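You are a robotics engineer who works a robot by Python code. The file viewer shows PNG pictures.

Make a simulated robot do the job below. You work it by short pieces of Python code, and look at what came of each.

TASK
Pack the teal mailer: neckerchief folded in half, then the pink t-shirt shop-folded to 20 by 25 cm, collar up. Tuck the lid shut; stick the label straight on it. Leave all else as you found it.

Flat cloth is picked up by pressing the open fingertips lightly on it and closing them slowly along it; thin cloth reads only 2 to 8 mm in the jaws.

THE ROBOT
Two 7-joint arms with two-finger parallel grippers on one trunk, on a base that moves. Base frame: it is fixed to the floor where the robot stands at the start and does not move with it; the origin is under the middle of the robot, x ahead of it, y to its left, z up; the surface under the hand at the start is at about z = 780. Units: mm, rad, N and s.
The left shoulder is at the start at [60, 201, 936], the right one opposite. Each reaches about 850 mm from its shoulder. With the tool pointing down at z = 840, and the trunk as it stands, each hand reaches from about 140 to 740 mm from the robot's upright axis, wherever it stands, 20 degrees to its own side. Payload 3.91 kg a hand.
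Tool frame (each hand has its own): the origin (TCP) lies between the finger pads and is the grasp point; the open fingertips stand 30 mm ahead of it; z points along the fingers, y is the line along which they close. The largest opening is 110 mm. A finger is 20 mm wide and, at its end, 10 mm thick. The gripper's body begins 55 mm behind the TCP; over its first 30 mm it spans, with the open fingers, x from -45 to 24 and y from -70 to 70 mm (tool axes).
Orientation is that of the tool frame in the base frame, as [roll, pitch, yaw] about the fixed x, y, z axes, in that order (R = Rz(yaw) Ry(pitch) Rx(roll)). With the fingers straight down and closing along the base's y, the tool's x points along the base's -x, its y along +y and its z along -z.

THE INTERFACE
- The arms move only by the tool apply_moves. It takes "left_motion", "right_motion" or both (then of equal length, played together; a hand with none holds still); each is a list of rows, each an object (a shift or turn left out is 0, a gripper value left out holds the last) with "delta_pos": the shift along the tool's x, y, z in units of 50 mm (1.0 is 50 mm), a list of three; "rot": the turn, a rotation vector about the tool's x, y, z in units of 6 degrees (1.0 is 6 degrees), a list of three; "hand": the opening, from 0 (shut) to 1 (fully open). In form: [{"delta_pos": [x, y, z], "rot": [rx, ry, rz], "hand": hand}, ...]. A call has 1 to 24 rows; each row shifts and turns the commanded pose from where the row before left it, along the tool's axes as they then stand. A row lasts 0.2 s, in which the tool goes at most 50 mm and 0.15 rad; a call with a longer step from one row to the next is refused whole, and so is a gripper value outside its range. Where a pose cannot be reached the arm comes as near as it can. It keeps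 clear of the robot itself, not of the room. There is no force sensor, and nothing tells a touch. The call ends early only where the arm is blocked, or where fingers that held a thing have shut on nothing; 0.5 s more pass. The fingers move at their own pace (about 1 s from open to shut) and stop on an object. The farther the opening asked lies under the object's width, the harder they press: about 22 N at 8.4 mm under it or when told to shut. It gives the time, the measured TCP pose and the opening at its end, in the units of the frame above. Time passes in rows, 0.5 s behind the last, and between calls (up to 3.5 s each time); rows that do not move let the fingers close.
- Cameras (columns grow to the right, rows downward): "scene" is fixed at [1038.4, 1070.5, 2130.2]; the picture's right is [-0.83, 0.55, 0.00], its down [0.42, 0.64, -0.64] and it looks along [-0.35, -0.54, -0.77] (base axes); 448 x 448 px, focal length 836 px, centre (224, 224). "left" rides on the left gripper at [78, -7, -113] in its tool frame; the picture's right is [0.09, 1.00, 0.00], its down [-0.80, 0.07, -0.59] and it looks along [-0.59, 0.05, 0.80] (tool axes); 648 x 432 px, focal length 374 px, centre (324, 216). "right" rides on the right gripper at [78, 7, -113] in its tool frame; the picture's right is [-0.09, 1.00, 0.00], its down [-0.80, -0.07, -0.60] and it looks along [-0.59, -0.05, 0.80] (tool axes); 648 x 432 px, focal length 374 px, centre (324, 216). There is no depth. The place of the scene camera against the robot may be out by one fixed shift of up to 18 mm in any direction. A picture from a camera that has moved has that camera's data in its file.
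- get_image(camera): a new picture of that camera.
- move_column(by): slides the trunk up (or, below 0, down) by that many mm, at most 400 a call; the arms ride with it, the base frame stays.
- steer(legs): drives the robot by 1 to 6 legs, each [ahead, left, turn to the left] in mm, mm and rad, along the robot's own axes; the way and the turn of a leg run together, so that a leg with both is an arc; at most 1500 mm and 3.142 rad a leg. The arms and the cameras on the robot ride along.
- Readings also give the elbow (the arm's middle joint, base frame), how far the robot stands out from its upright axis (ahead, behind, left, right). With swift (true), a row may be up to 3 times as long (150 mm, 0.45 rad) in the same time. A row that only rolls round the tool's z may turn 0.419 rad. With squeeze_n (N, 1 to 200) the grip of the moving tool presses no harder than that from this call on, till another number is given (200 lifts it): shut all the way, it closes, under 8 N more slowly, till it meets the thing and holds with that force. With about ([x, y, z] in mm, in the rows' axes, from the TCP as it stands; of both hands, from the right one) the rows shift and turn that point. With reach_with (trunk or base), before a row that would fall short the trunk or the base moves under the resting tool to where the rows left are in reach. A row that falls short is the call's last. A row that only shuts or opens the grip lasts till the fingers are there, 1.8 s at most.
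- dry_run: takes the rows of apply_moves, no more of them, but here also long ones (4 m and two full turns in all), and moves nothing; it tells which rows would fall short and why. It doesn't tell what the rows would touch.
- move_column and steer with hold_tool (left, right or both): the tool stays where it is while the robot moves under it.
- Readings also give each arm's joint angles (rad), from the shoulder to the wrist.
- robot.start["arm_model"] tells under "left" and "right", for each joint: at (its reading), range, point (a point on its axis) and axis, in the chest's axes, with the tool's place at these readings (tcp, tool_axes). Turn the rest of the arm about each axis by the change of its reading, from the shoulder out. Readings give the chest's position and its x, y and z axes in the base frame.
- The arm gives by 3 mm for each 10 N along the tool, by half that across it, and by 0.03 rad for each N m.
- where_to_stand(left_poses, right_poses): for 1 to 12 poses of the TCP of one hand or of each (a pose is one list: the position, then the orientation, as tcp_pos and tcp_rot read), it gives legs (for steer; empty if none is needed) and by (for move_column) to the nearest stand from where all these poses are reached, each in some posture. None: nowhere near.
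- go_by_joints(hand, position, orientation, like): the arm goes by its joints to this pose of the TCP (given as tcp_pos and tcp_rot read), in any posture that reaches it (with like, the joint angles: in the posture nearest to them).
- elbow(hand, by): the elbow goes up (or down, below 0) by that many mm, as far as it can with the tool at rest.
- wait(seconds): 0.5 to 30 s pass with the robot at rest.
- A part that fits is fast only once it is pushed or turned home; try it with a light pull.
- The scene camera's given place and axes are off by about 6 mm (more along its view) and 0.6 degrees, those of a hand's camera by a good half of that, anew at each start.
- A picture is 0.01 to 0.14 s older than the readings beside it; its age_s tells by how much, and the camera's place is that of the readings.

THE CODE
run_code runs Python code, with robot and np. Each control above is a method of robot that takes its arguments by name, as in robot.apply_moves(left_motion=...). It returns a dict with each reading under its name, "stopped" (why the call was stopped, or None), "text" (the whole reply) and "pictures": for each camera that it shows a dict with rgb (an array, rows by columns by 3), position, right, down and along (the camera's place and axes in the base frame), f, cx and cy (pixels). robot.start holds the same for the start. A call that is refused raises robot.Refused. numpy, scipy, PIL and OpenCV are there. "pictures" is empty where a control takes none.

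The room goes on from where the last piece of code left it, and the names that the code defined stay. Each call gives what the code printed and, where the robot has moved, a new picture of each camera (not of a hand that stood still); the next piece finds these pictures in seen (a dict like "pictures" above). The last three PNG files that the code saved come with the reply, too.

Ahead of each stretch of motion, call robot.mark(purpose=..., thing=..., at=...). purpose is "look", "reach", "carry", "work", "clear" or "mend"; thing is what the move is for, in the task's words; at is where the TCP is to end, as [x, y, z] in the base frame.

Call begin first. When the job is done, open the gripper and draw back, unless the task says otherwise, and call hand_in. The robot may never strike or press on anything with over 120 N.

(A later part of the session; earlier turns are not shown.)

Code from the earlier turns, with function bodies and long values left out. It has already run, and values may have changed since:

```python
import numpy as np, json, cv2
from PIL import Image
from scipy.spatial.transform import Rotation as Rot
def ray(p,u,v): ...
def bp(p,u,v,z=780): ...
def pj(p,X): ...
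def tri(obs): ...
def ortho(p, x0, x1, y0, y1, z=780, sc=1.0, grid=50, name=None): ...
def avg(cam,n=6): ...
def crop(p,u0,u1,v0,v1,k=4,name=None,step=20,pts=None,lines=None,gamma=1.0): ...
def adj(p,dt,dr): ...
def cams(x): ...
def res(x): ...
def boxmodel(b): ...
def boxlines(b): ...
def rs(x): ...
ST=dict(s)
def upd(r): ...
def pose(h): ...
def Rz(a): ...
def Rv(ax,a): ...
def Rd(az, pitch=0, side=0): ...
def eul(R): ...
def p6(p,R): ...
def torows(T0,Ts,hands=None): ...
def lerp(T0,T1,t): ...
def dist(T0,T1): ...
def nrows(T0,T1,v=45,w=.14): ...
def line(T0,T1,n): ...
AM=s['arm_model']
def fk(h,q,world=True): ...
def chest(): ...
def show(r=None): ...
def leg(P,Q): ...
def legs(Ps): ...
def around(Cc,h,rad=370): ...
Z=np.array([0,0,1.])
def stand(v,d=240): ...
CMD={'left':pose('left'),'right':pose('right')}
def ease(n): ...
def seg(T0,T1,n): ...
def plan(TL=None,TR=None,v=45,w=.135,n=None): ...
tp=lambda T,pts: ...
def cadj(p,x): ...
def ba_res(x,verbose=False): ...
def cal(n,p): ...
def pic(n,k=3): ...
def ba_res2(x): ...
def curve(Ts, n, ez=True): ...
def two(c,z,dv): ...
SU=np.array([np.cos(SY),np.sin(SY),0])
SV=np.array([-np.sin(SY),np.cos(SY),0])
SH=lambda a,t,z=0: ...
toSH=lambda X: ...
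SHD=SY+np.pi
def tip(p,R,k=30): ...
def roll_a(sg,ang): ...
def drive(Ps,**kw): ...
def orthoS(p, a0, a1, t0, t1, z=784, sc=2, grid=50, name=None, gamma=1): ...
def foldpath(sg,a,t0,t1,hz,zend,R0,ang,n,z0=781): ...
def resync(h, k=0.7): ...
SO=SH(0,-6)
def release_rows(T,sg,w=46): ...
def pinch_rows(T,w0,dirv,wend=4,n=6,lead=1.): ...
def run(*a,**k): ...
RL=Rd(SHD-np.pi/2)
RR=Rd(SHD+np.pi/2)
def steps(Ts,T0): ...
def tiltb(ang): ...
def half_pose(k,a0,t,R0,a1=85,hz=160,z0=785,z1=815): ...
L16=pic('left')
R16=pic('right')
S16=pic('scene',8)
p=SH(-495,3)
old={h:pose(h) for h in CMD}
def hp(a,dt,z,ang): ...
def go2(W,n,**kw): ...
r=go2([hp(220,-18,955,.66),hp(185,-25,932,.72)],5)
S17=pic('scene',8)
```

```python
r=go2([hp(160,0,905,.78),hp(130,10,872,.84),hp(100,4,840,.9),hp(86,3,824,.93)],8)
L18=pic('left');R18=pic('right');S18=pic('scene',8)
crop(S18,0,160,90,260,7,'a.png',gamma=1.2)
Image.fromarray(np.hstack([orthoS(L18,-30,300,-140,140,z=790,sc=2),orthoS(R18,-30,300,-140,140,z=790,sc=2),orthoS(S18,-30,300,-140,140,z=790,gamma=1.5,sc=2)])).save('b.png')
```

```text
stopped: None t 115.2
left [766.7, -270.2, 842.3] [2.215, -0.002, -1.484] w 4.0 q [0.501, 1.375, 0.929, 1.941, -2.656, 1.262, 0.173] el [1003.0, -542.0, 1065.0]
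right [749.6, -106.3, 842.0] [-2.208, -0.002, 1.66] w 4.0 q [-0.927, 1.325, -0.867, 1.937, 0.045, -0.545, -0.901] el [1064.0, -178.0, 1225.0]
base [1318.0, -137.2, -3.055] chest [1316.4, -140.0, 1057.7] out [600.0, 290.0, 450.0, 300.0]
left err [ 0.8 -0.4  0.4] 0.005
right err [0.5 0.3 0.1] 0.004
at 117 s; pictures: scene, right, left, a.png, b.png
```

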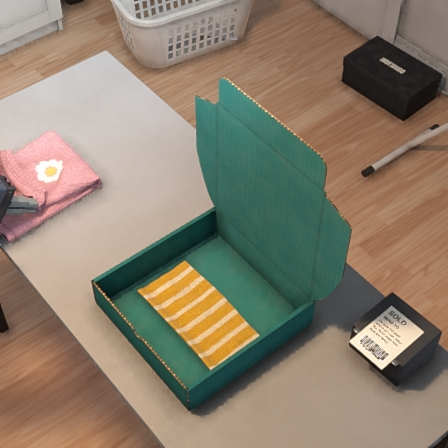

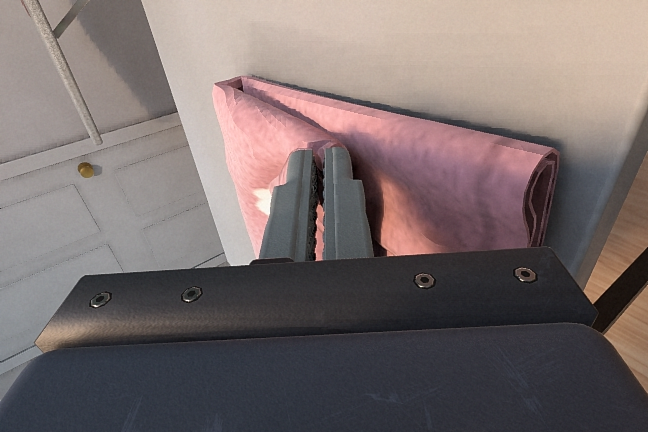

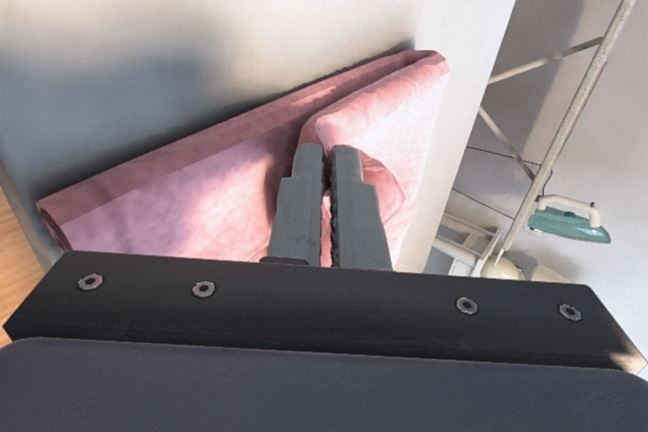

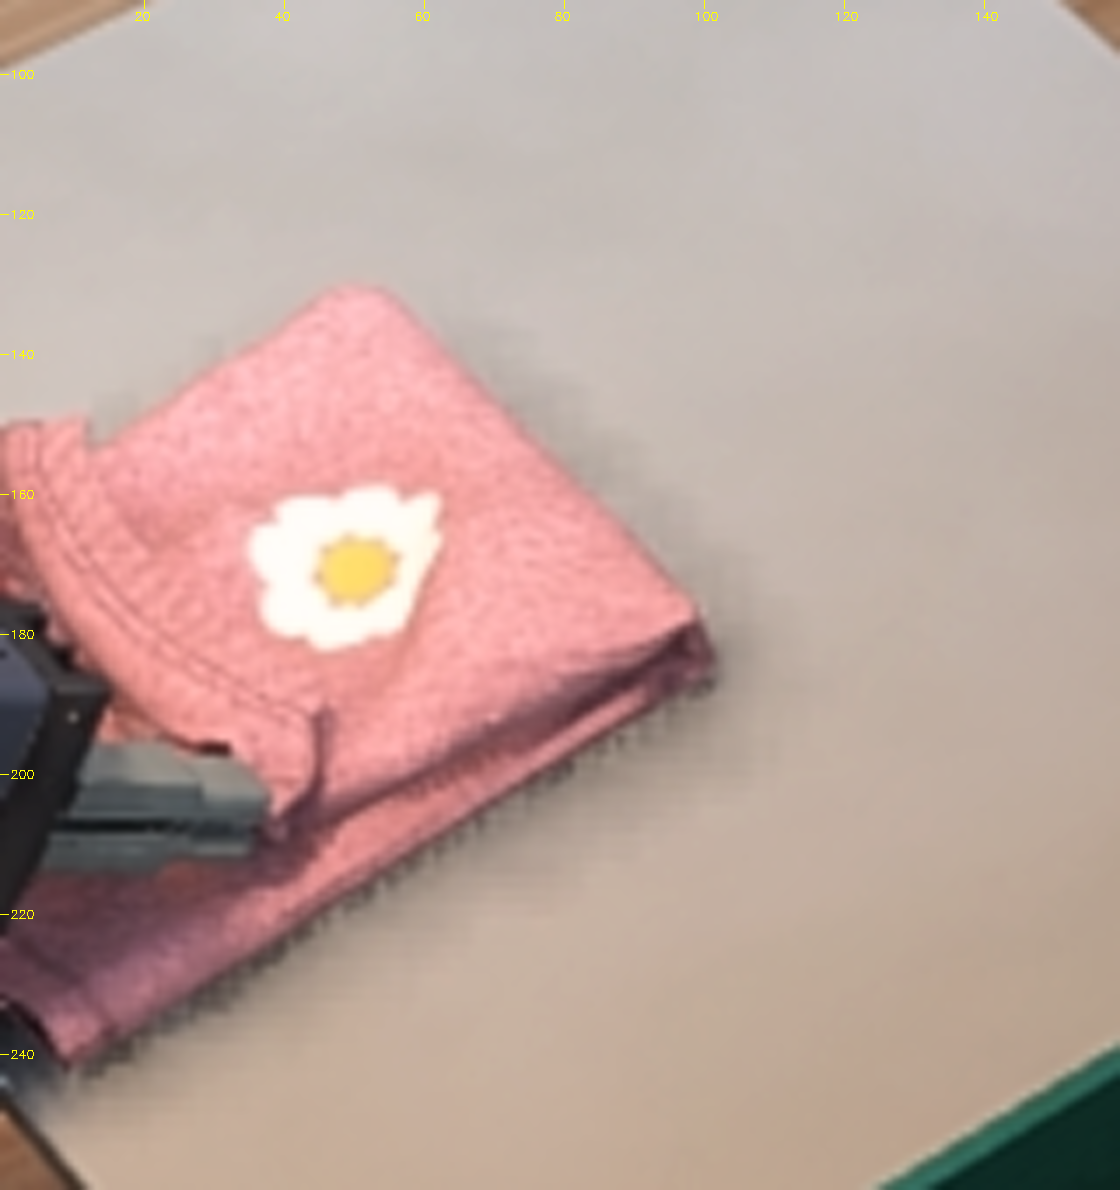

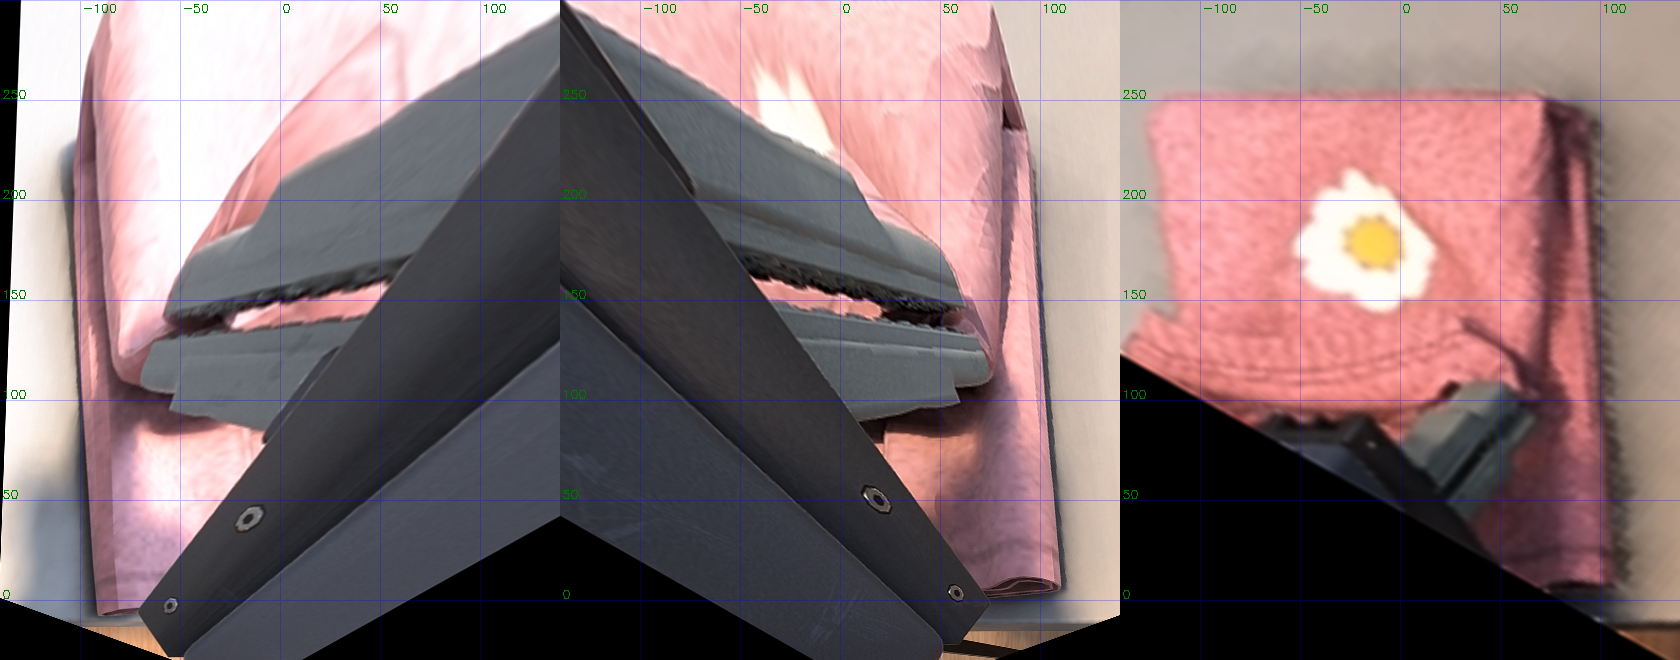

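```python
for n,o in {'hemR':[(R18,558,151),(S18,9.5,241)],'foldR bot':[(R18,243,77),(S18,101,186)],'foldR top':[(R18,214,83),(S18,98.5,176.5)],'foldL top':[(L18,448,64),(S18,51.5,130.5)]}.items():
    X,e=tri(o);print(n,toSH(X).round(),e)
for z in(784,790):
    print(z,'hemL',toSH(bp(L18,37,202,z)).round(),'foldL',toSH(bp(L18,418,51,z)).round(),'hemR',toSH(bp(R18,558,151,z)).round(),'foldR',toSH(bp(R18,243,77,z)).round())
print('edge',toSH(bp(R18,610,220,780)),toSH(bp(R18,640,155,780)),toSH(bp(L18,20,215,780)))
crop(R18,190,648,50,270,3,'a.png',gamma=.8);crop(L18,0,480,20,270,3,'b.png',gamma=1.2)
```

```text
hemR [  5. 112. 798.] [array([-10.5,   1.8]), array([-0.6,  1.1])]
foldR bot [243.  90. 784.] [array([ 0.1, -0.3]), array([-0.1, -0.2])]
foldR top [242.  89. 811.] [array([-1.6,  3.5]), array([0.6, 1.1])]
foldL top [237. -97. 814.] [array([ 0.7, -0.4]), array([0. , 0.2])]
784 hemL [ -6. -87. 784.] foldL [251. -97. 784.] hemR [  7. 107. 784.] foldR [244.  89. 784.]
790 hemL [ -8. -91. 790.] foldL [ 237. -100.  790.] hemR [  5. 110. 790.] foldR [230.  93. 790.]
edge [-12.37603788  87.84958828 780.        ] [-12.47914845 111.18014217 780.        ] [-10.81575192 -82.7512613  780.        ]
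at 117 s; pictures: a.png, b.png
```

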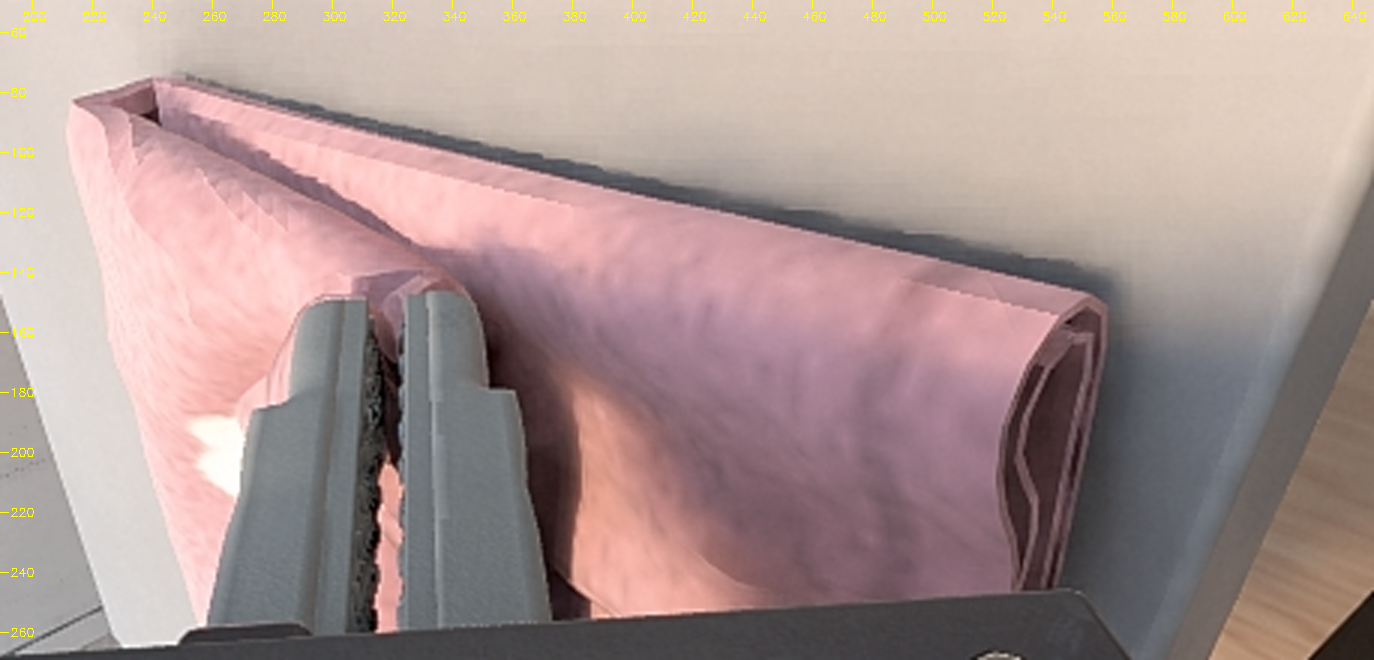

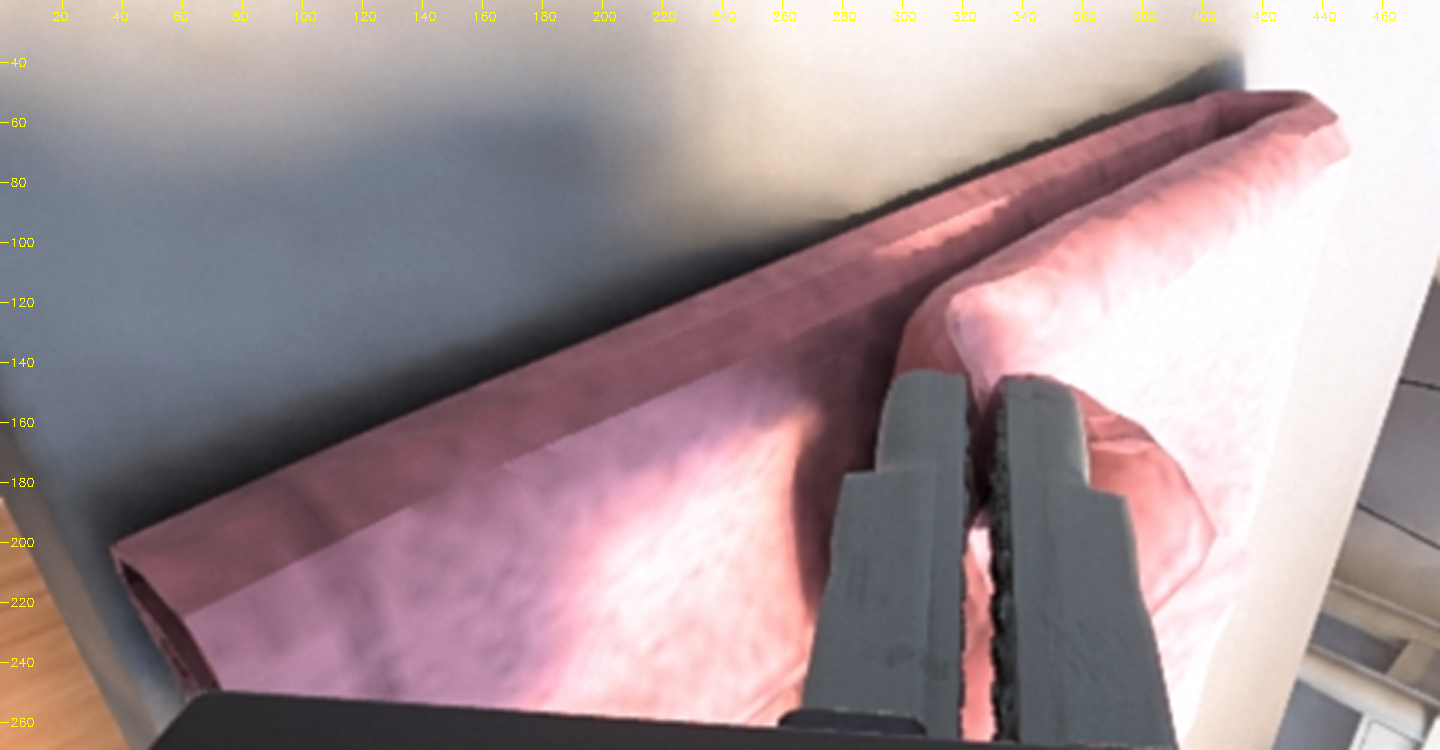

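```python
def hp2(aL,aR,z,ang,tL=-78,tR=86): return tip(SH(aL,tL,z),tiltb(ang)@RL),tip(SH(aR,tR,z),tiltb(ang)@RR)
robot.mark(purpose="work",thing="pink t-shirt (slide its open end over the table edge)",at=[float(x) for x in hp2(30,30,790,.9)[1][0]])
W=[hp2(87,94,810,.91),hp2(88,98,799,.9),hp2(88,98,793,.9),hp2(88,98,789.5,.9)]
r=run([w[0] for w in W],[w[1] for w in W],frm='cmd')
```

```text
stopped: None t 118.1
left [764.0, -268.9, 812.7] [2.232, -0.003, -1.485] w 4.0 q [0.497, 1.428, 0.876, 1.888, -2.7, 1.229, 0.192] el [999.0, -537.0, 1049.0]
right [738.6, -106.9, 812.0] [-2.227, 0.002, 1.662] w 4.0 q [-0.862, 1.395, -0.84, 1.859, 0.047, -0.546, -0.892] el [1044.0, -179.0, 1200.0]
base [1318.0, -137.2, -3.055] chest [1317.7, -139.8, 1058.1] out [610.0, 290.0, 440.0, 300.0]
left err [0.8 0.1 4.6] 0.011
right err [ 0.1 -0.3  3.9] 0.015
at 118 s; pictures: scene, right, left
```

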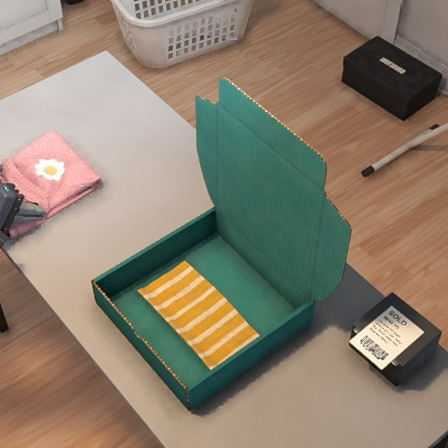

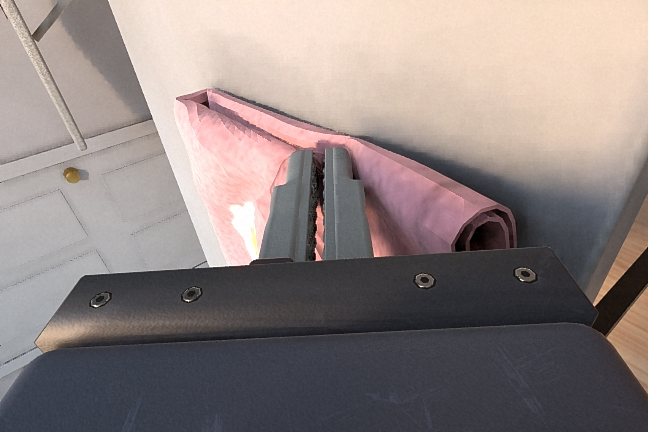

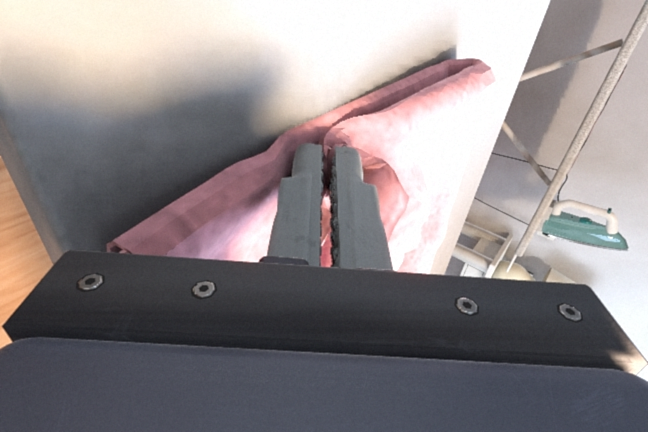

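```python
W=[hp2(88-62*k,98-72*k,791,.9,-78-4*k,86-4*k) for k in ease(7)]
r=run([w[0] for w in W],[w[1] for w in W],frm='cmd')
L19=pic('left');R19=pic('right');S19=pic('scene',8)
crop(S19,0,160,110,280,6,'a.png',gamma=1.2)
```

```text
stopped: None t 120.2
left [824.9, -267.8, 812.9] [2.232, -0.002, -1.484] w 4.0 q [0.532, 1.429, 0.85, 2.094, -2.759, 1.386, 0.284] el [1006.0, -546.0, 1044.0]
right [809.9, -104.3, 812.1] [-2.227, 0.004, 1.662] w 4.0 q [-1.002, 1.403, -0.813, 2.091, 0.148, -0.682, -0.878] el [1084.0, -203.0, 1206.0]
base [1318.0, -137.2, -3.055] chest [1317.1, -140.0, 1056.8] out [540.0, 290.0, 450.0, 300.0]
left err [-0.4 -0.4  3.3] 0.01
right err [-0.7 -0.2  2.5] 0.015
at 122 s; pictures: scene, right, left, a.png
```

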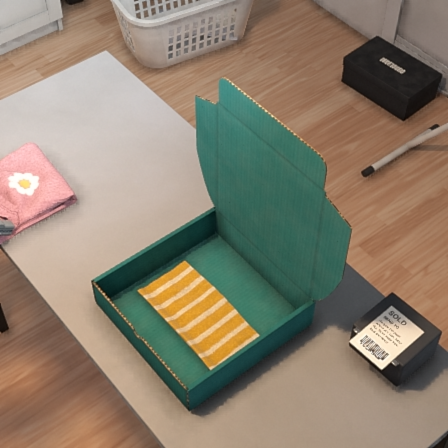

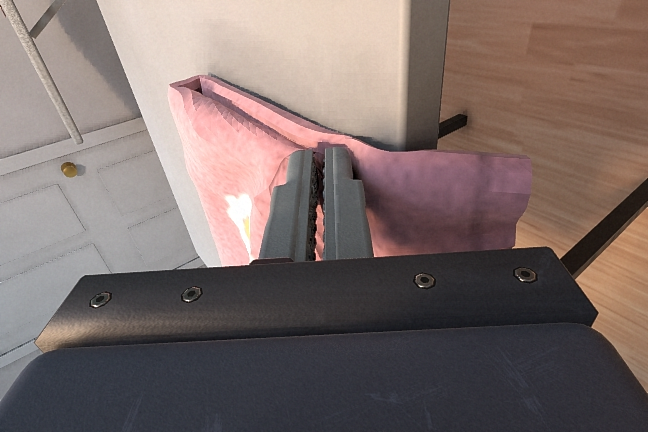

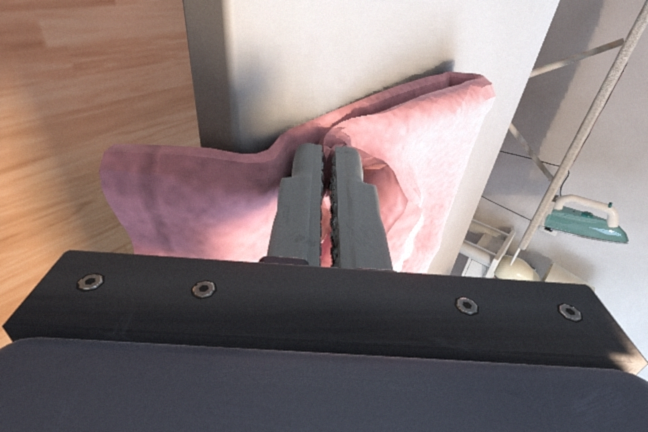

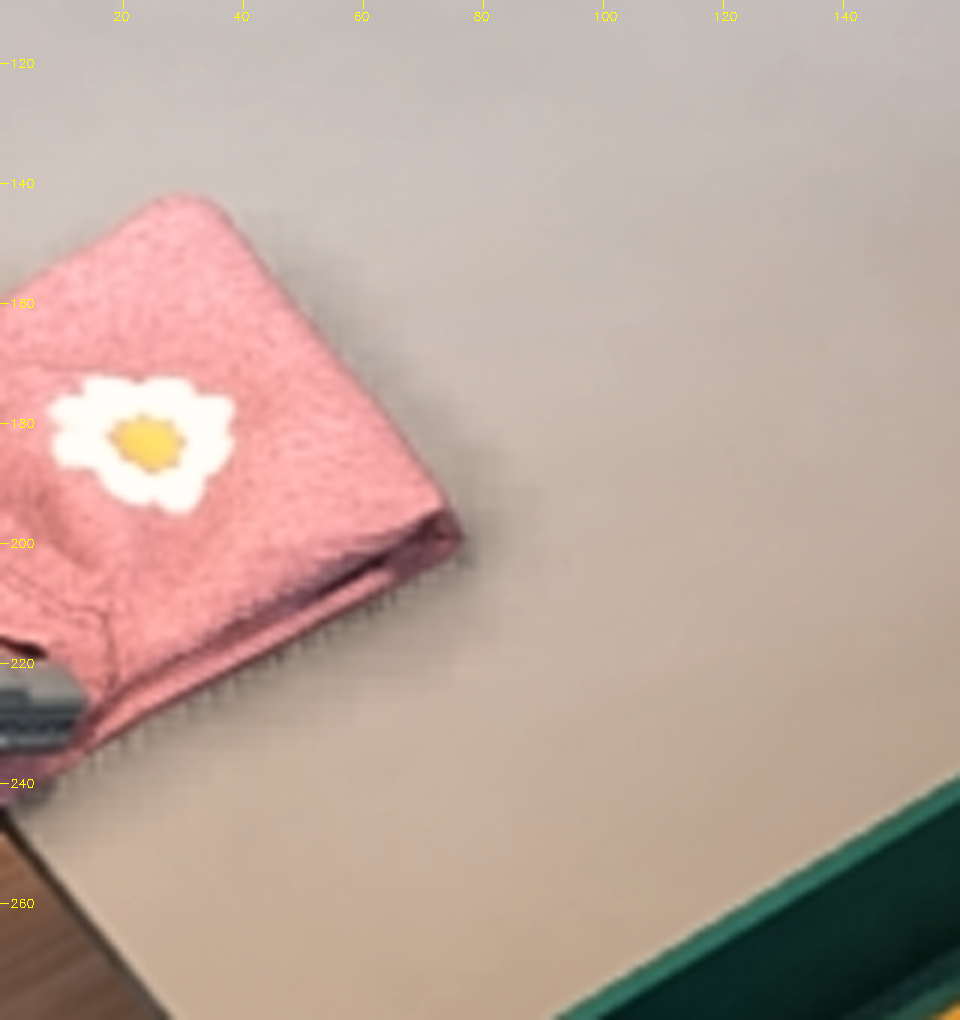

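```python
show()
for h in CMD: print(h,toSH(CMD[h][0]+30*CMD[h][1][:,2]).round(1))
def bpt(p,u,v,t):
    o,d=ray(p,u,v);k=(t-(o-SO)@SV)/(d@SV);return toSH(o+k*d).round()
for t in(95,102,110): print(t,'hemR',bpt(R19,531,156,t),bpt(R19,440,150,t))
for t in(-88,-95,-102): print(t,'hemL',bpt(L19,104,147,t),bpt(L19,200,148,t))
X,e=tri([(R19,206,75),(S19,76.5,200)]);print('foldR',toSH(X).round(),e)
X,e=tri([(L19,493,85),(S19,30,142.5)]);print('foldL',toSH(X).round(),e)
W=[hp2(26,26,800,.95,-82,82),hp2(22,22,815,1.1,-82,82),hp2(20,20,822,1.25,-82,82),hp2(20,20,824,1.4,-82,82),hp2(20,20,824,1.5,-82,82),hp2(-90,-90,824,1.5,-70,70),hp2(-90,-90,780,1.5,-70,70),hp2(-20,-20,780,1.4,-70,70)]
run([w[0] for w in W],[w[1] for w in W],dry=True)
```

```text
left [824.9, -267.8, 812.9] [2.232, -0.002, -1.484] w 4.0 q [0.532, 1.429, 0.85, 2.094, -2.759, 1.386, 0.284] el [1006.0, -546.0, 1044.0]
right [809.9, -104.3, 812.1] [-2.227, 0.004, 1.662] w 4.0 q [-1.002, 1.403, -0.813, 2.091, 0.148, -0.682, -0.878] el [1084.0, -203.0, 1206.0]
base [1318.0, -137.2, -3.055] chest [1317.1, -140.0, 1056.8] out [540.0, 290.0, 450.0, 300.0]
left [ 26. -82. 791.]
right [ 26.  82. 791.]
95 hemR [-43.  95. 747.] [-16.  95. 765.]
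102 hemR [-49. 102. 761.] [-25. 102. 776.]
110 hemR [-55. 110. 776.] [-34. 110. 790.]
-88 hemL [-33. -88. 730.] [ -7. -88. 755.]
-95 hemL [-39. -95. 744.] [-15. -95. 767.]
-102 hemL [ -44. -102.  758.] [ -23. -102.  778.]
foldR [179.  93. 782.] [array([-1.6,  3.6]), array([0.6, 1.1])]
foldL [179. -94. 815.] [array([ 0.3, -0.2]), array([0., 0.])]
left hand would fall short: row 4 (row 4: the arm would meet the other arm; short by 2.0 mm and 0.105 rad; another posture of the arm reaches the last pose; with reach_with the robot looks for a place from which the rows are in reach)
at 126 s; pictures: scene
```

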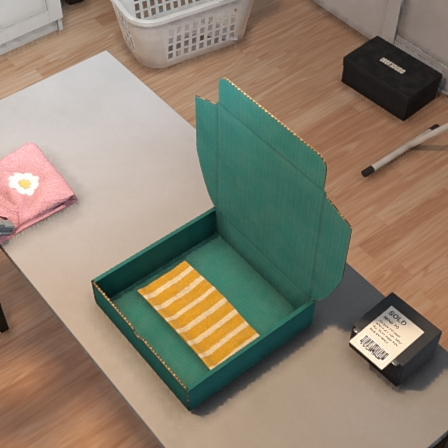

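```python
def RLv(ang,psi): return tiltb(ang)@Rv(SU,-psi)@RL
def RRv(ang,psi): return tiltb(ang)@Rv(SU,psi)@RR
print(toSH(SO-RLv(0,.25)[:,2]),toSH(SO-RRv(0,.25)[:,2]))
```

```text
[1.20312634e-14 2.47403959e-01 9.68912422e-01] [-1.20312634e-14 -2.47403959e-01  9.68912422e-01]
at 126 s; pictures: none, as the robot has not moved
```

```python
def RLv(ang,psi): return tiltb(ang)@Rv(SU,psi)@RL
def RRv(ang,psi): return tiltb(ang)@Rv(SU,-psi)@RR
def hv(a,z,ang,psi,t=82,dt=0): return tip(SH(a,-t+dt,z),RLv(ang,psi)),tip(SH(a,t+dt,z),RRv(ang,psi))
for psi in(.15,.25,.35):
    W=[hv(26,800,.95,psi*.2),hv(22,812,1.08,psi*.5),hv(20,820,1.2,psi*.8),hv(20,824,1.33,psi),hv(20,824,1.45,psi),hv(-30,826,1.45,psi),hv(-75,826,1.45,psi,78),hv(-75,785,1.45,psi,72),hv(-18,785,1.45,psi,70)]
    print(psi);run([w[0] for w in W],[w[1] for w in W],dry=True)
```

```text
0.15
left hand would fall short: row 2, 3, 4, 5, 6, 7, 8 (row 2: joint 5 at its end (1 is at the shoulder); short by 3.0 mm and 0.035 rad; another posture of the arm reaches the last pose; with reach_with the robot looks for a place from which the rows are in reach)
right hand would fall short: row 7 (row 7: the arm would meet the other arm; short by 35.0 mm and 0.0 rad; another posture of the arm reaches the last pose; with reach_with the robot looks for a place from which the rows are in reach)
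0.25
left hand would fall short: row 2, 3, 4, 5, 6, 7, 8, 9 (row 2: joint 5 at its end (1 is at the shoulder); short by 6.0 mm and 0.087 rad; another posture of the arm reaches the last pose; with reach_with the robot looks for a place from which the rows are in reach)
right hand would fall short: row 7, 8 (row 7: the arm would meet the robot's body; short by 24.0 mm and 0.0 rad; another posture of the arm reaches the last pose; with reach_with the robot looks for a place from which the rows are in reach)
0.35
left hand would fall short: row 2, 3, 4, 5, 6, 7, 8, 9 (row 2: joint 5 at its end (1 is at the shoulder); short by 7.0 mm and 0.122 rad; another posture of the arm reaches the last pose; with reach_with the robot looks for a place from which the rows are in reach)
right hand would fall short: row 7, 8 (row 7: the arm would meet the robot's body; short by 17.0 mm and 0.0 rad; another posture of the arm reaches the last pose; with reach_with the robot looks for a place from which the rows are in reach)
at 130 s; pictures: scene
```

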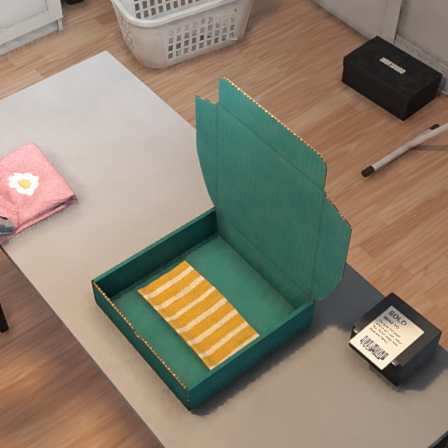

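```python
def ik(h,p,R,q0,elb=None,it=80,we=.02):
    # p,R in chest axes; elb: wanted elbow place (weak pull)
    q=np.array(q0,float)
    for _ in range(it):
        P,T,pts,ax=fk(h,q)
        e=np.r_[p-P,300*Rot.from_matrix(R@T.T).as_rotvec()]
        J=np.vstack([np.cross(ax,P-pts).T,300*ax.T])
        Jp=J.T@np.linalg.inv(J@J.T+25*np.eye(6));dq=Jp@e
        if elb is not None:
            Je=np.zeros((3,7));Je[:,:3]=np.cross(ax[:3],pts[3]-pts[:3]).T
            nv=np.linalg.svd(J)[2][-1];g=Je@nv
            dq+=nv*np.clip((g@(elb-pts[3]))/(g@g+200),-.15,.15)*.7
        q+=dq*min(1,.3/max(1e-9,np.abs(dq).max()))
    P,T,pts,ax=fk(h,q);return q,np.linalg.norm(p-P),pts
def tochest(T,base,zc=1056):
    Rb=Rz(base[2]);return Rb.T@(T[0]-np.array([base[0],base[1],zc])),Rb.T@T[1]
def swiv(h,p,R,ang):
    sh=np.array(AM[h]['point'][1]);w=p-R[:,2]*205;n=(w-sh)/np.linalg.norm(w-sh)
    up=Z-n*(n@Z);up/=np.linalg.norm(up);out=np.cross(up,n)*(1 if h=='left' else -1)
    return (sh+w)/2+300*(up*np.cos(ang)+out*np.sin(ang))
np.set_printoptions(suppress=True,linewidth=170,precision=2)
for dist_a in(-495,-600,-680):
    b=np.r_[SH(dist_a,0)[:2],SHD]
    for h,i in(('left',0),('right',1)):
        for nm,T in(('rel',hv(20,824,1.4,.15)[i]),('back',hv(-75,785,1.4,.15,72)[i])):
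            p,R=tochest(T,b);o=[]
            q=np.array(ST[h+'_joint angles'])
            for sw in((80,110,130) if h=='left' else (0,30,60)):
                q,e,pts=ik(h,p,R,q,swiv(h,p,R,np.radians(sw)));o.append((sw,q.round(2),round(e)))
            print(dist_a,h,nm,*o,sep='\n    ')
```

```text
-495
    left
    rel
    (80, array([ 0.7 ,  1.57,  0.64,  2.15, -3.59,  1.47,  0.4 ]), 0)
    (110, array([ 1.02,  1.88,  0.87,  2.15, -3.71,  1.24, -0.02]), 0)
    (130, array([ 1.21,  2.11,  0.98,  2.15, -3.73,  1.06, -0.31]), 0)
-495
    left
    back
    (80, array([ 0.58,  1.73,  0.33,  2.25, -3.74,  1.85,  0.5 ]), 0)
    (110, array([ 1.  ,  1.91,  0.49,  2.25, -3.98,  1.53,  0.13]), 0)
    (130, array([ 1.29,  2.06,  0.56,  2.25, -4.07,  1.28, -0.08]), 0)
-495
    right
    rel
    (0, array([-0.45,  1.38, -0.33,  2.15,  0.2 , -1.65, -1.49]), 0)
    (30, array([ 0.  ,  1.32,  0.05,  2.15, -0.06, -1.68, -1.97]), 0)
    (60, array([ 0.44,  1.42,  0.43,  2.15, -0.31, -1.59, -2.44]), 0)
-495
    right
    back
    (0, array([-0.62,  1.7 , -0.28,  2.24,  0.5 , -1.93, -1.27]), 0)
    (30, array([-0.17,  1.62, -0.05,  2.24,  0.09, -2.08, -1.78]), 0)
    (60, array([ 0.28,  1.65,  0.19,  2.24, -0.35, -2.01, -2.33]), 0)
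-600
    left
    rel
    (80, array([ 0.66,  1.56,  0.79,  1.85, -3.49,  1.16,  0.4 ]), 0)
    (110, array([ 0.89,  1.89,  1.09,  1.85, -3.57,  0.99, -0.05]), 0)
    (130, array([ 1.01,  2.13,  1.27,  1.85, -3.57,  0.87, -0.38]), 0)
-600
    left
    back
    (80, array([ 0.67,  1.65,  0.58,  2.03, -3.64,  1.45,  0.46]), 0)
    (110, array([ 1.  ,  1.93,  0.81,  2.03, -3.8 ,  1.2 ,  0.06]), 0)
    (130, array([ 1.2 ,  2.15,  0.93,  2.03, -3.84,  1.  , -0.21]), 0)
-600
    right
    rel
    (0, array([-0.36,  1.32, -0.35,  1.85,  0.1 , -1.32, -1.55]), 0)
    (30, array([ 0.05,  1.27,  0.1 ,  1.85, -0.09, -1.32, -2.  ]), 0)
    (60, array([ 0.44,  1.4 ,  0.54,  1.85, -0.26, -1.25, -2.44]), 0)
-600
    right
    back
    (0, array([-0.43,  1.5 , -0.33,  2.03,  0.23, -1.64, -1.49]), 0)
    (30, array([-0.01,  1.44,  0.03,  2.03, -0.07, -1.68, -1.95]), 0)
    (60, array([ 0.41,  1.52,  0.38,  2.03, -0.35, -1.58, -2.4 ]), 0)
-680
    left
    rel
    (80, array([ 0.58,  1.59,  0.85,  1.56, -3.45,  0.94,  0.41]), 0)
    (110, array([ 0.76,  1.89,  1.21,  1.56, -3.51,  0.81, -0.06]), 0)
    (130, array([ 0.82,  2.12,  1.45,  1.56, -3.5 ,  0.72, -0.4 ]), 0)
-680
    left
    back
    (80, array([ 0.64,  1.64,  0.7 ,  1.8 , -3.58,  1.21,  0.46]), 0)
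    (110, array([ 0.91,  1.94,  0.99,  1.8 , -3.69,  1.01,  0.04]), 0)
    (130, array([ 1.05,  2.17,  1.16,  1.8 , -3.72,  0.85, -0.26]), 0)
-680
    right
    rel
    (0, array([-0.3 ,  1.35, -0.35,  1.56,  0.06, -1.08, -1.56]), 0)
    (30, array([ 0.06,  1.31,  0.13,  1.56, -0.1 , -1.07, -2.  ]), 0)
    (60, array([ 0.4 ,  1.43,  0.58,  1.56, -0.24, -1.01, -2.43]), 0)
-680
    right
    back
    (0, array([-0.35,  1.44, -0.34,  1.8 ,  0.14, -1.39, -1.55]), 0)
    (30, array([ 0.04,  1.39,  0.07,  1.8 , -0.09, -1.4 , -1.98]), 0)
    (60, array([ 0.42,  1.5 ,  0.47,  1.8 , -0.31, -1.32, -2.4 ]), 0)
at 130 s; pictures: none, as the robot has not moved
```

```python
def hs(a,z,ang,psi=0,t=82): return hv(a,z,ang,psi,t)
W=[hs(25,800,.9),hs(22,812,.9),hs(22,816,.9),hs(22,820,.9),hs(16,826,.9),hs(-5,842,.88),hs(-30,862,.84,t=88),hs(-50,880,.8,t=94)]
ws=[0,0,20,46,46,46,46,46]
L=[w[0] for w in W];R=[w[1] for w in W]
if run(L,R,dry=True):
    robot.mark(purpose="clear",thing="pink t-shirt",at=[float(x) for x in R[-1][0]])
    r=run(L,R,ws,ws,frm='cmd')
    L20=pic('left');R20=pic('right');S20=pic('scene',8)
    crop(S20,0,160,110,280,6,'a.png',gamma=1.2)
```

```text
every row is in reach
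stopped: None t 132.3
left [901.0, -273.6, 901.3] [2.34, -0.002, -1.484] w 46.2 q [0.546, 1.211, 1.138, 2.379, -2.339, 1.545, 0.264] el [1025.0, -564.0, 1110.0]
right [883.5, -85.4, 900.7] [-2.342, 0.0, 1.662] w 45.5 q [-1.229, 0.993, -0.93, 2.372, 0.009, -0.452, -0.946] el [1163.0, -139.0, 1319.0]
base [1317.9, -137.2, -3.055] chest [1316.8, -140.0, 1054.0] out [470.0, 290.0, 470.0, 290.0]
left err [ 0.9 -0.9  0.4] 0.004
right err [ 0.2  0.1 -0.2] 0.001
at 133 s; pictures: scene, right, left, a.png
```

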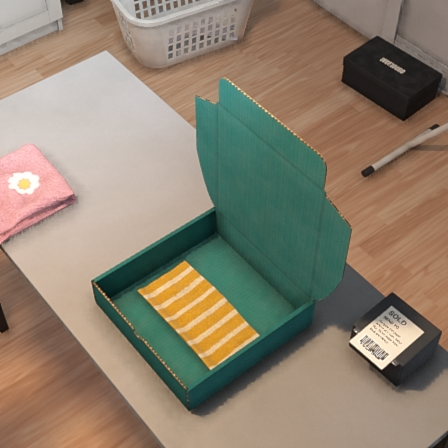

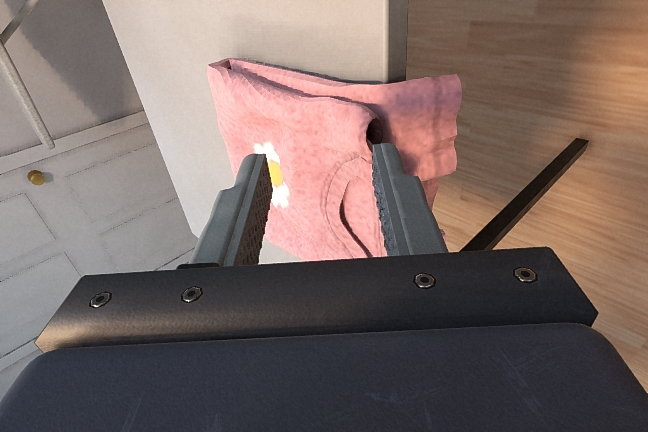

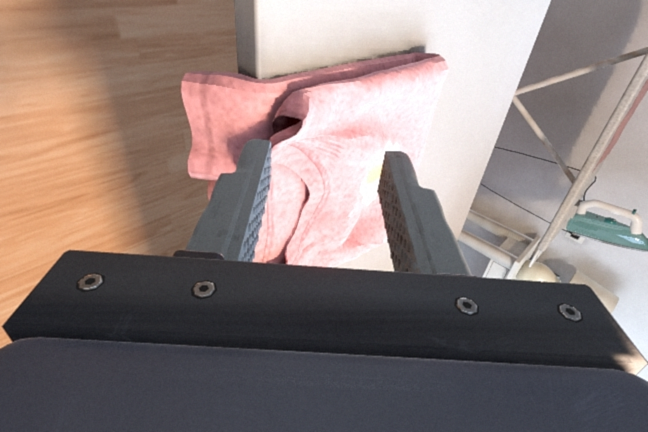

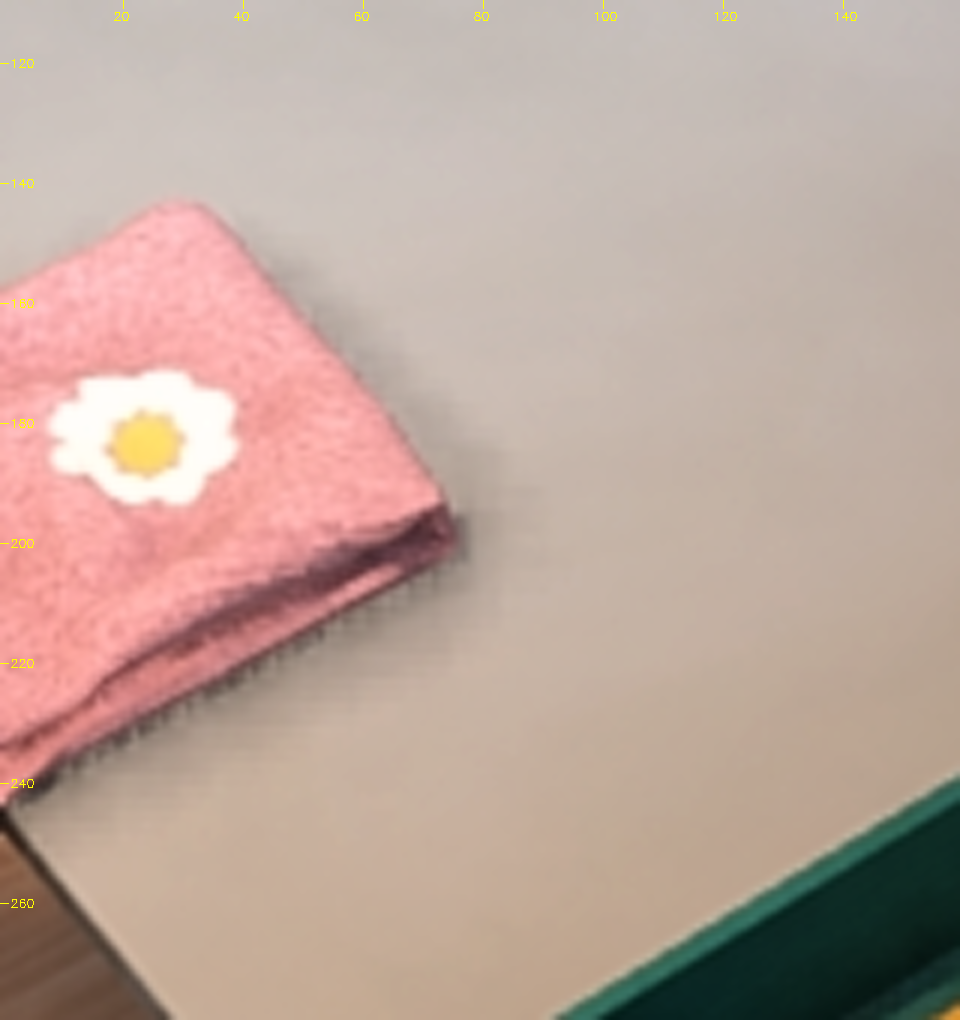

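```python
crop(R20,190,500,40,275,4,'a.png',gamma=1.1);crop(L20,160,470,35,270,4,'b.png',gamma=1.6)
```

```text
at 133 s; pictures: a.png, b.png
```

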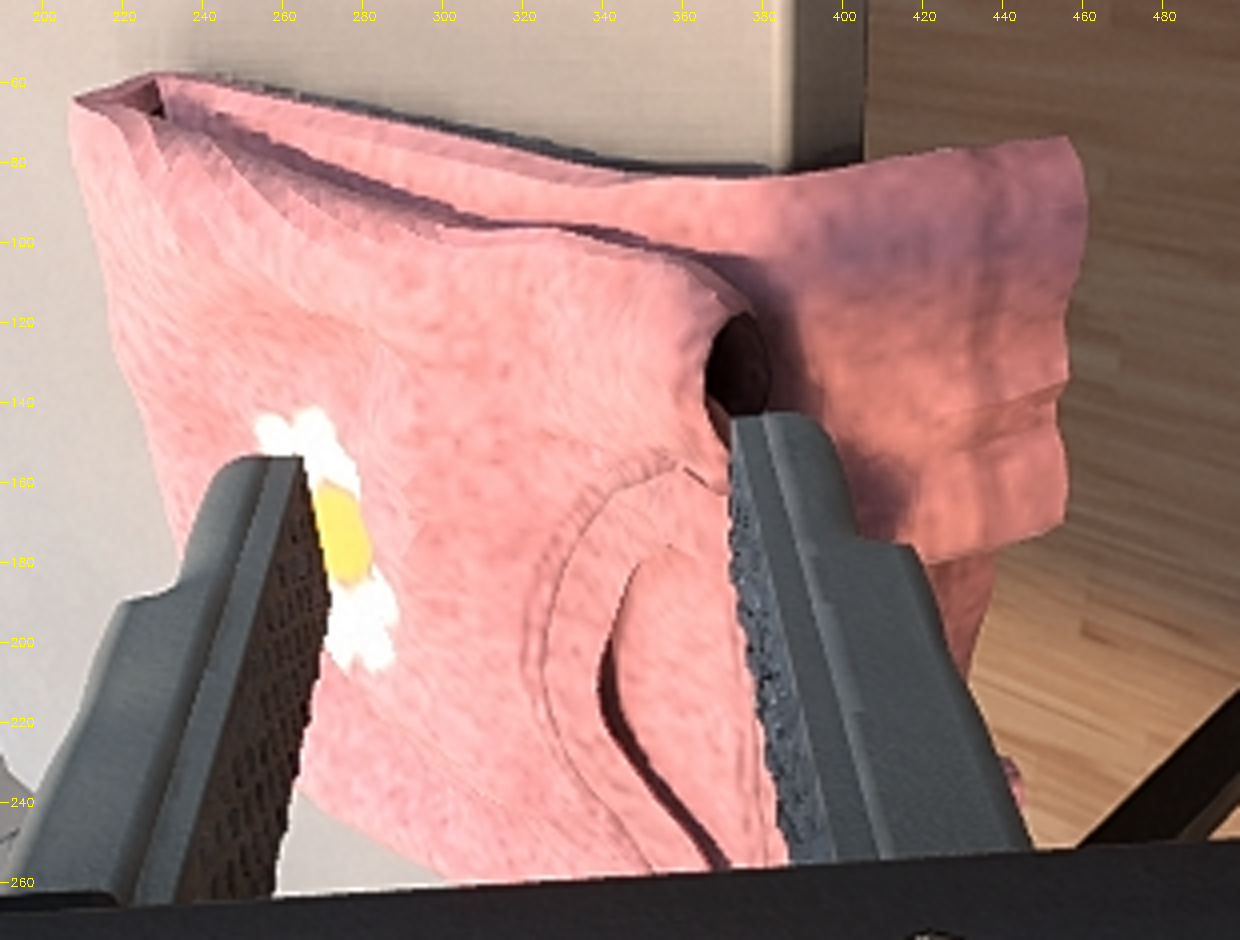

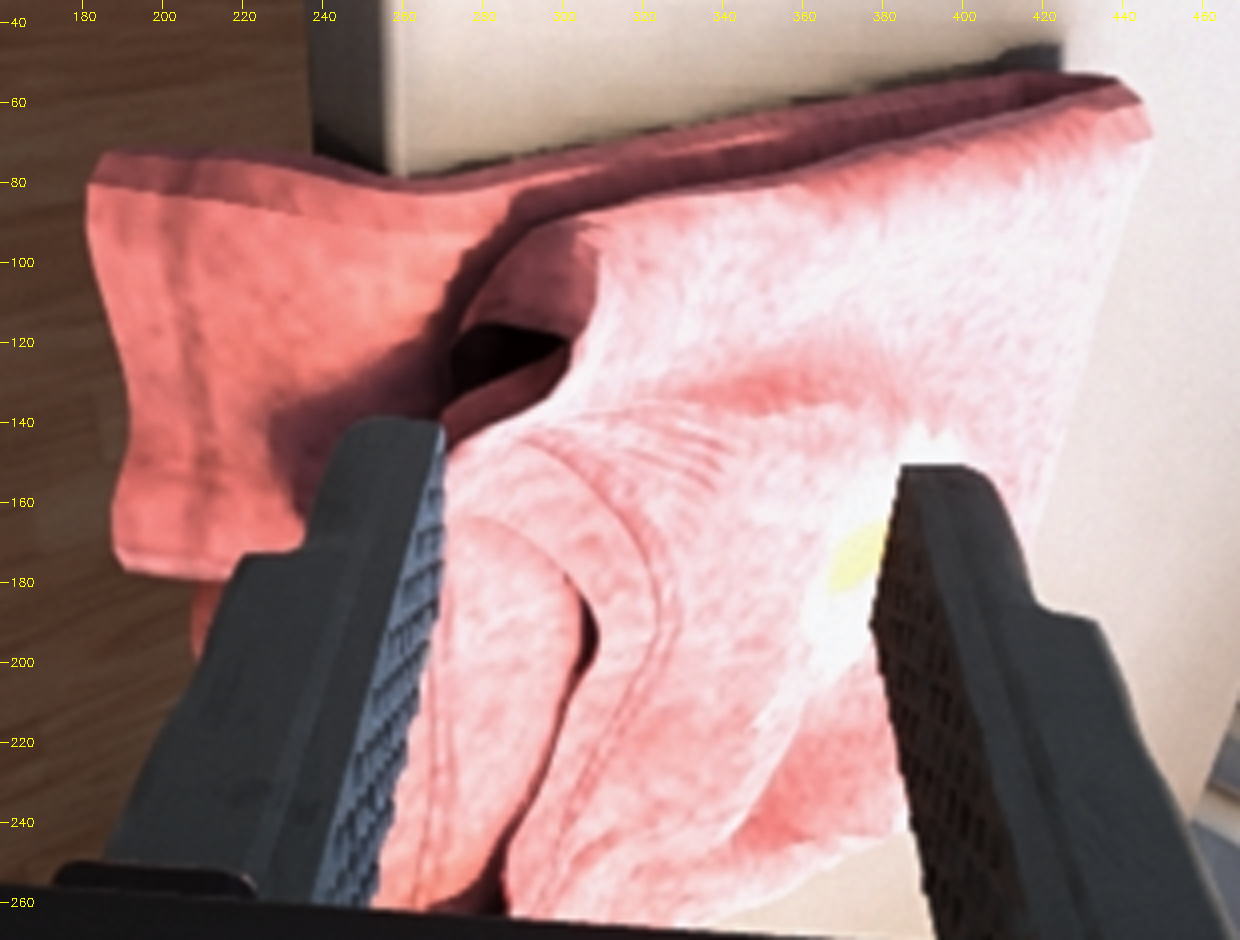

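```python
for n,o in {'hemR':[(R20,456,73),(R19,531,156)],'hemL':[(L20,186,72),(L19,104,147)],'neck':[(R20,339.5,208),(L20,305,205)],'daisy':[(R20,275,172),(S20,24,183.5)]}.items():
    X,e=tri(o);print(n,toSH(X).round(),e)
for t in(60,67,75):print('junction R',bpt(R20,360,156,t),'L',bpt(L20,285,143,-t))
for t in(85,92):print('corner R',bpt(R20,377,118,t),'L',bpt(L20,290,93,-t))
print('back seam',bpt(R20,376,225,0),bpt(L20,269,225,0))
print('edge',toSH(bp(R20,385,40,780)),toSH(bp(L20,259,60,780)))
def bpa(p,u,v,a):
    o,d=ray(p,u,v);k=(a+(o-SO)@SU)/(-d@SU);return toSH(o+k*d).round()
print('table underside',bpa(R20,406,40,-12),bpa(L20,237,60,-12))
b=np.r_[SH(-640,0)[:2],SHD]
q0=np.array(ST['left_joint angles'])
def toworld(P,b,zc=1056): return Rz(b[2])@P+np.array([b[0],b[1],zc])
for T in(tip(SH(-130,-110,850),RLv(1.2,.12)),tip(SH(-120,-100,830),RLv(1.35,.12))):
  for sw in(25,45):
    p,R=tochest(T,b);q,e,pts=ik('left',p,R,[0,1.3,0,2,0,-1.3,-1.5],swiv('left',p,R,np.radians(sw)));print(sw,q,e)
    print([tuple(int(x) for x in toSH(toworld(fk('left',q0+(q-q0)*k)[0],b))) for k in np.linspace(0,1,7)])
```

```text
hemR [-56. 111. 776.] [array([-1.3,  0.6]), array([ 2.8, -0.8])]
hemL [ -43. -101.  755.] [array([0.9, 0.5]), array([-1.9, -0.8])]
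neck [ 19.  -1. 802.] [array([ 0.3, -0. ]), array([0.3, 0. ])]
daisy [110.  -2. 802.] [array([-1.2,  3. ]), array([0.8, 1.2])]
junction R [-13.  60. 811.] L [ -2. -60. 799.]
junction R [-22.  67. 821.] L [-11. -67. 810.]
junction R [-33.  75. 832.] L [-22. -75. 822.]
corner R [-20.  85. 802.] L [ 18. -85. 780.]
corner R [-31.  92. 815.] L [  4. -92. 796.]
back seam [-20.   0. 803.] [-18.   0. 803.]
edge [ -8.93 125.41 780.  ] [  -7.92 -109.83  780.  ]
table underside [-12. 122. 762.] [ -12. -106.  763.]
25 [-0.03  1.04  0.04  2.29  0.07 -1.37 -1.93] 3.7382922181353437e-13
[(-214, -94, 904), (-316, -42, 825), (-406, 0, 813), (-421, 46, 833), (-351, 65, 838), (-240, 12, 833), (-157, -113, 860)]
45 [ 0.31  1.11  0.38  2.29  0.02 -1.39 -2.26] 1.530555893832145e-13
[(-214, -94, 904), (-309, -40, 834), (-390, 12, 834), (-397, 62, 871), (-323, 76, 890), (-220, 17, 876), (-157, -113, 860)]
25 [-0.03  1.24  0.    2.18 -0.01 -1.6  -1.9 ] 2.4490543551698474e-13
[(-214, -94, 904), (-319, -29, 820), (-408, 24, 810), (-415, 74, 829), (-336, 88, 825), (-224, 24, 809), (-149, -103, 836)]
45 [ 0.28  1.28  0.28  2.18 -0.15 -1.58 -2.22] 3.7945909306298203e-13
[(-214, -94, 904), (-308, -29, 828), (-388, 30, 827), (-389, 81, 861), (-310, 92, 874), (-208, 27, 852), (-149, -103, 836)]
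at 133 s; pictures: none, as the robot has not moved
```

```python
best=[]
for a in(-170,-130,-90):
 for t in(-110,-170):
  for ang in(.5,.7,.9,1.1):
   for sw in(10,25,45):
    T=tip(SH(a,t,880),RLv(ang,.2));p,R=tochest(T,b)
    q,e,pts=ik('left',p,R,[0,1.0,0,2,0,-.5,-1.5],swiv('left',p,R,np.radians(sw)),it=40)
    if e>1 or q[5]>-.25 or abs(q[4])>1.2: continue
    P=np.array([toSH(toworld(fk('left',q0+(q-q0)*k)[0],b)) for k in np.linspace(0,1,11)])
    best.append((round(np.linalg.norm(np.diff(P,axis=0),axis=1).sum()),a,t,ang,sw,q.round(2),P[:,1].max().round(),P[:,2].min().round(),P[:,0].min().round(),P[:,0].max().round()))
for x in sorted(best,key=lambda x:x[0])[:10]: print(x)
```

```text
(417, -130, -170, 0.7, 10, array([-0.23,  0.57, -0.33,  2.18, -0.36, -0.28, -1.38]), np.float64(-91.0), np.float64(792.0), np.float64(-343.0), np.float64(-149.0))
(429, -170, -170, 0.7, 10, array([-0.26,  0.51, -0.36,  2.31, -0.3 , -0.36, -1.45]), np.float64(-90.0), np.float64(797.0), np.float64(-372.0), np.float64(-189.0))
(475, -170, -170, 0.7, 25, array([ 0.22,  0.49,  0.19,  2.31,  0.29, -0.36, -2.17]), np.float64(-58.0), np.float64(822.0), np.float64(-386.0), np.float64(-189.0))
(477, -130, -110, 0.7, 10, array([-0.38,  0.63, -0.29,  2.17,  0.09, -0.3 , -1.66]), np.float64(-60.0), np.float64(797.0), np.float64(-377.0), np.float64(-149.0))
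(484, -170, -110, 0.7, 10, array([-0.42,  0.59, -0.31,  2.3 ,  0.1 , -0.39, -1.66]), np.float64(-59.0), np.float64(801.0), np.float64(-402.0), np.float64(-189.0))
(485, -90, -170, 0.9, 10, array([-0.15,  0.68, -0.28,  2.14, -0.27, -0.56, -1.52]), np.float64(-73.0), np.float64(785.0), np.float64(-351.0), np.float64(-113.0))
(486, -130, -170, 0.7, 25, array([ 0.19,  0.55,  0.17,  2.18,  0.38, -0.29, -2.26]), np.float64(-54.0), np.float64(820.0), np.float64(-369.0), np.float64(-149.0))
(490, -90, -170, 0.9, 25, array([ 0.2 ,  0.66,  0.14,  2.14,  0.01, -0.53, -1.98]), np.float64(-42.0), np.float64(812.0), np.float64(-347.0), np.float64(-113.0))
(493, -130, -170, 0.9, 25, array([ 0.23,  0.62,  0.15,  2.28, -0.01, -0.62, -1.97]), np.float64(-40.0), np.float64(816.0), np.float64(-371.0), np.float64(-153.0))
(494, -130, -170, 0.9, 10, array([-0.16,  0.64, -0.3 ,  2.28, -0.25, -0.65, -1.56]), np.float64(-70.0), np.float64(791.0), np.float64(-378.0), np.float64(-153.0))
at 133 s; pictures: none, as the robot has not moved
```

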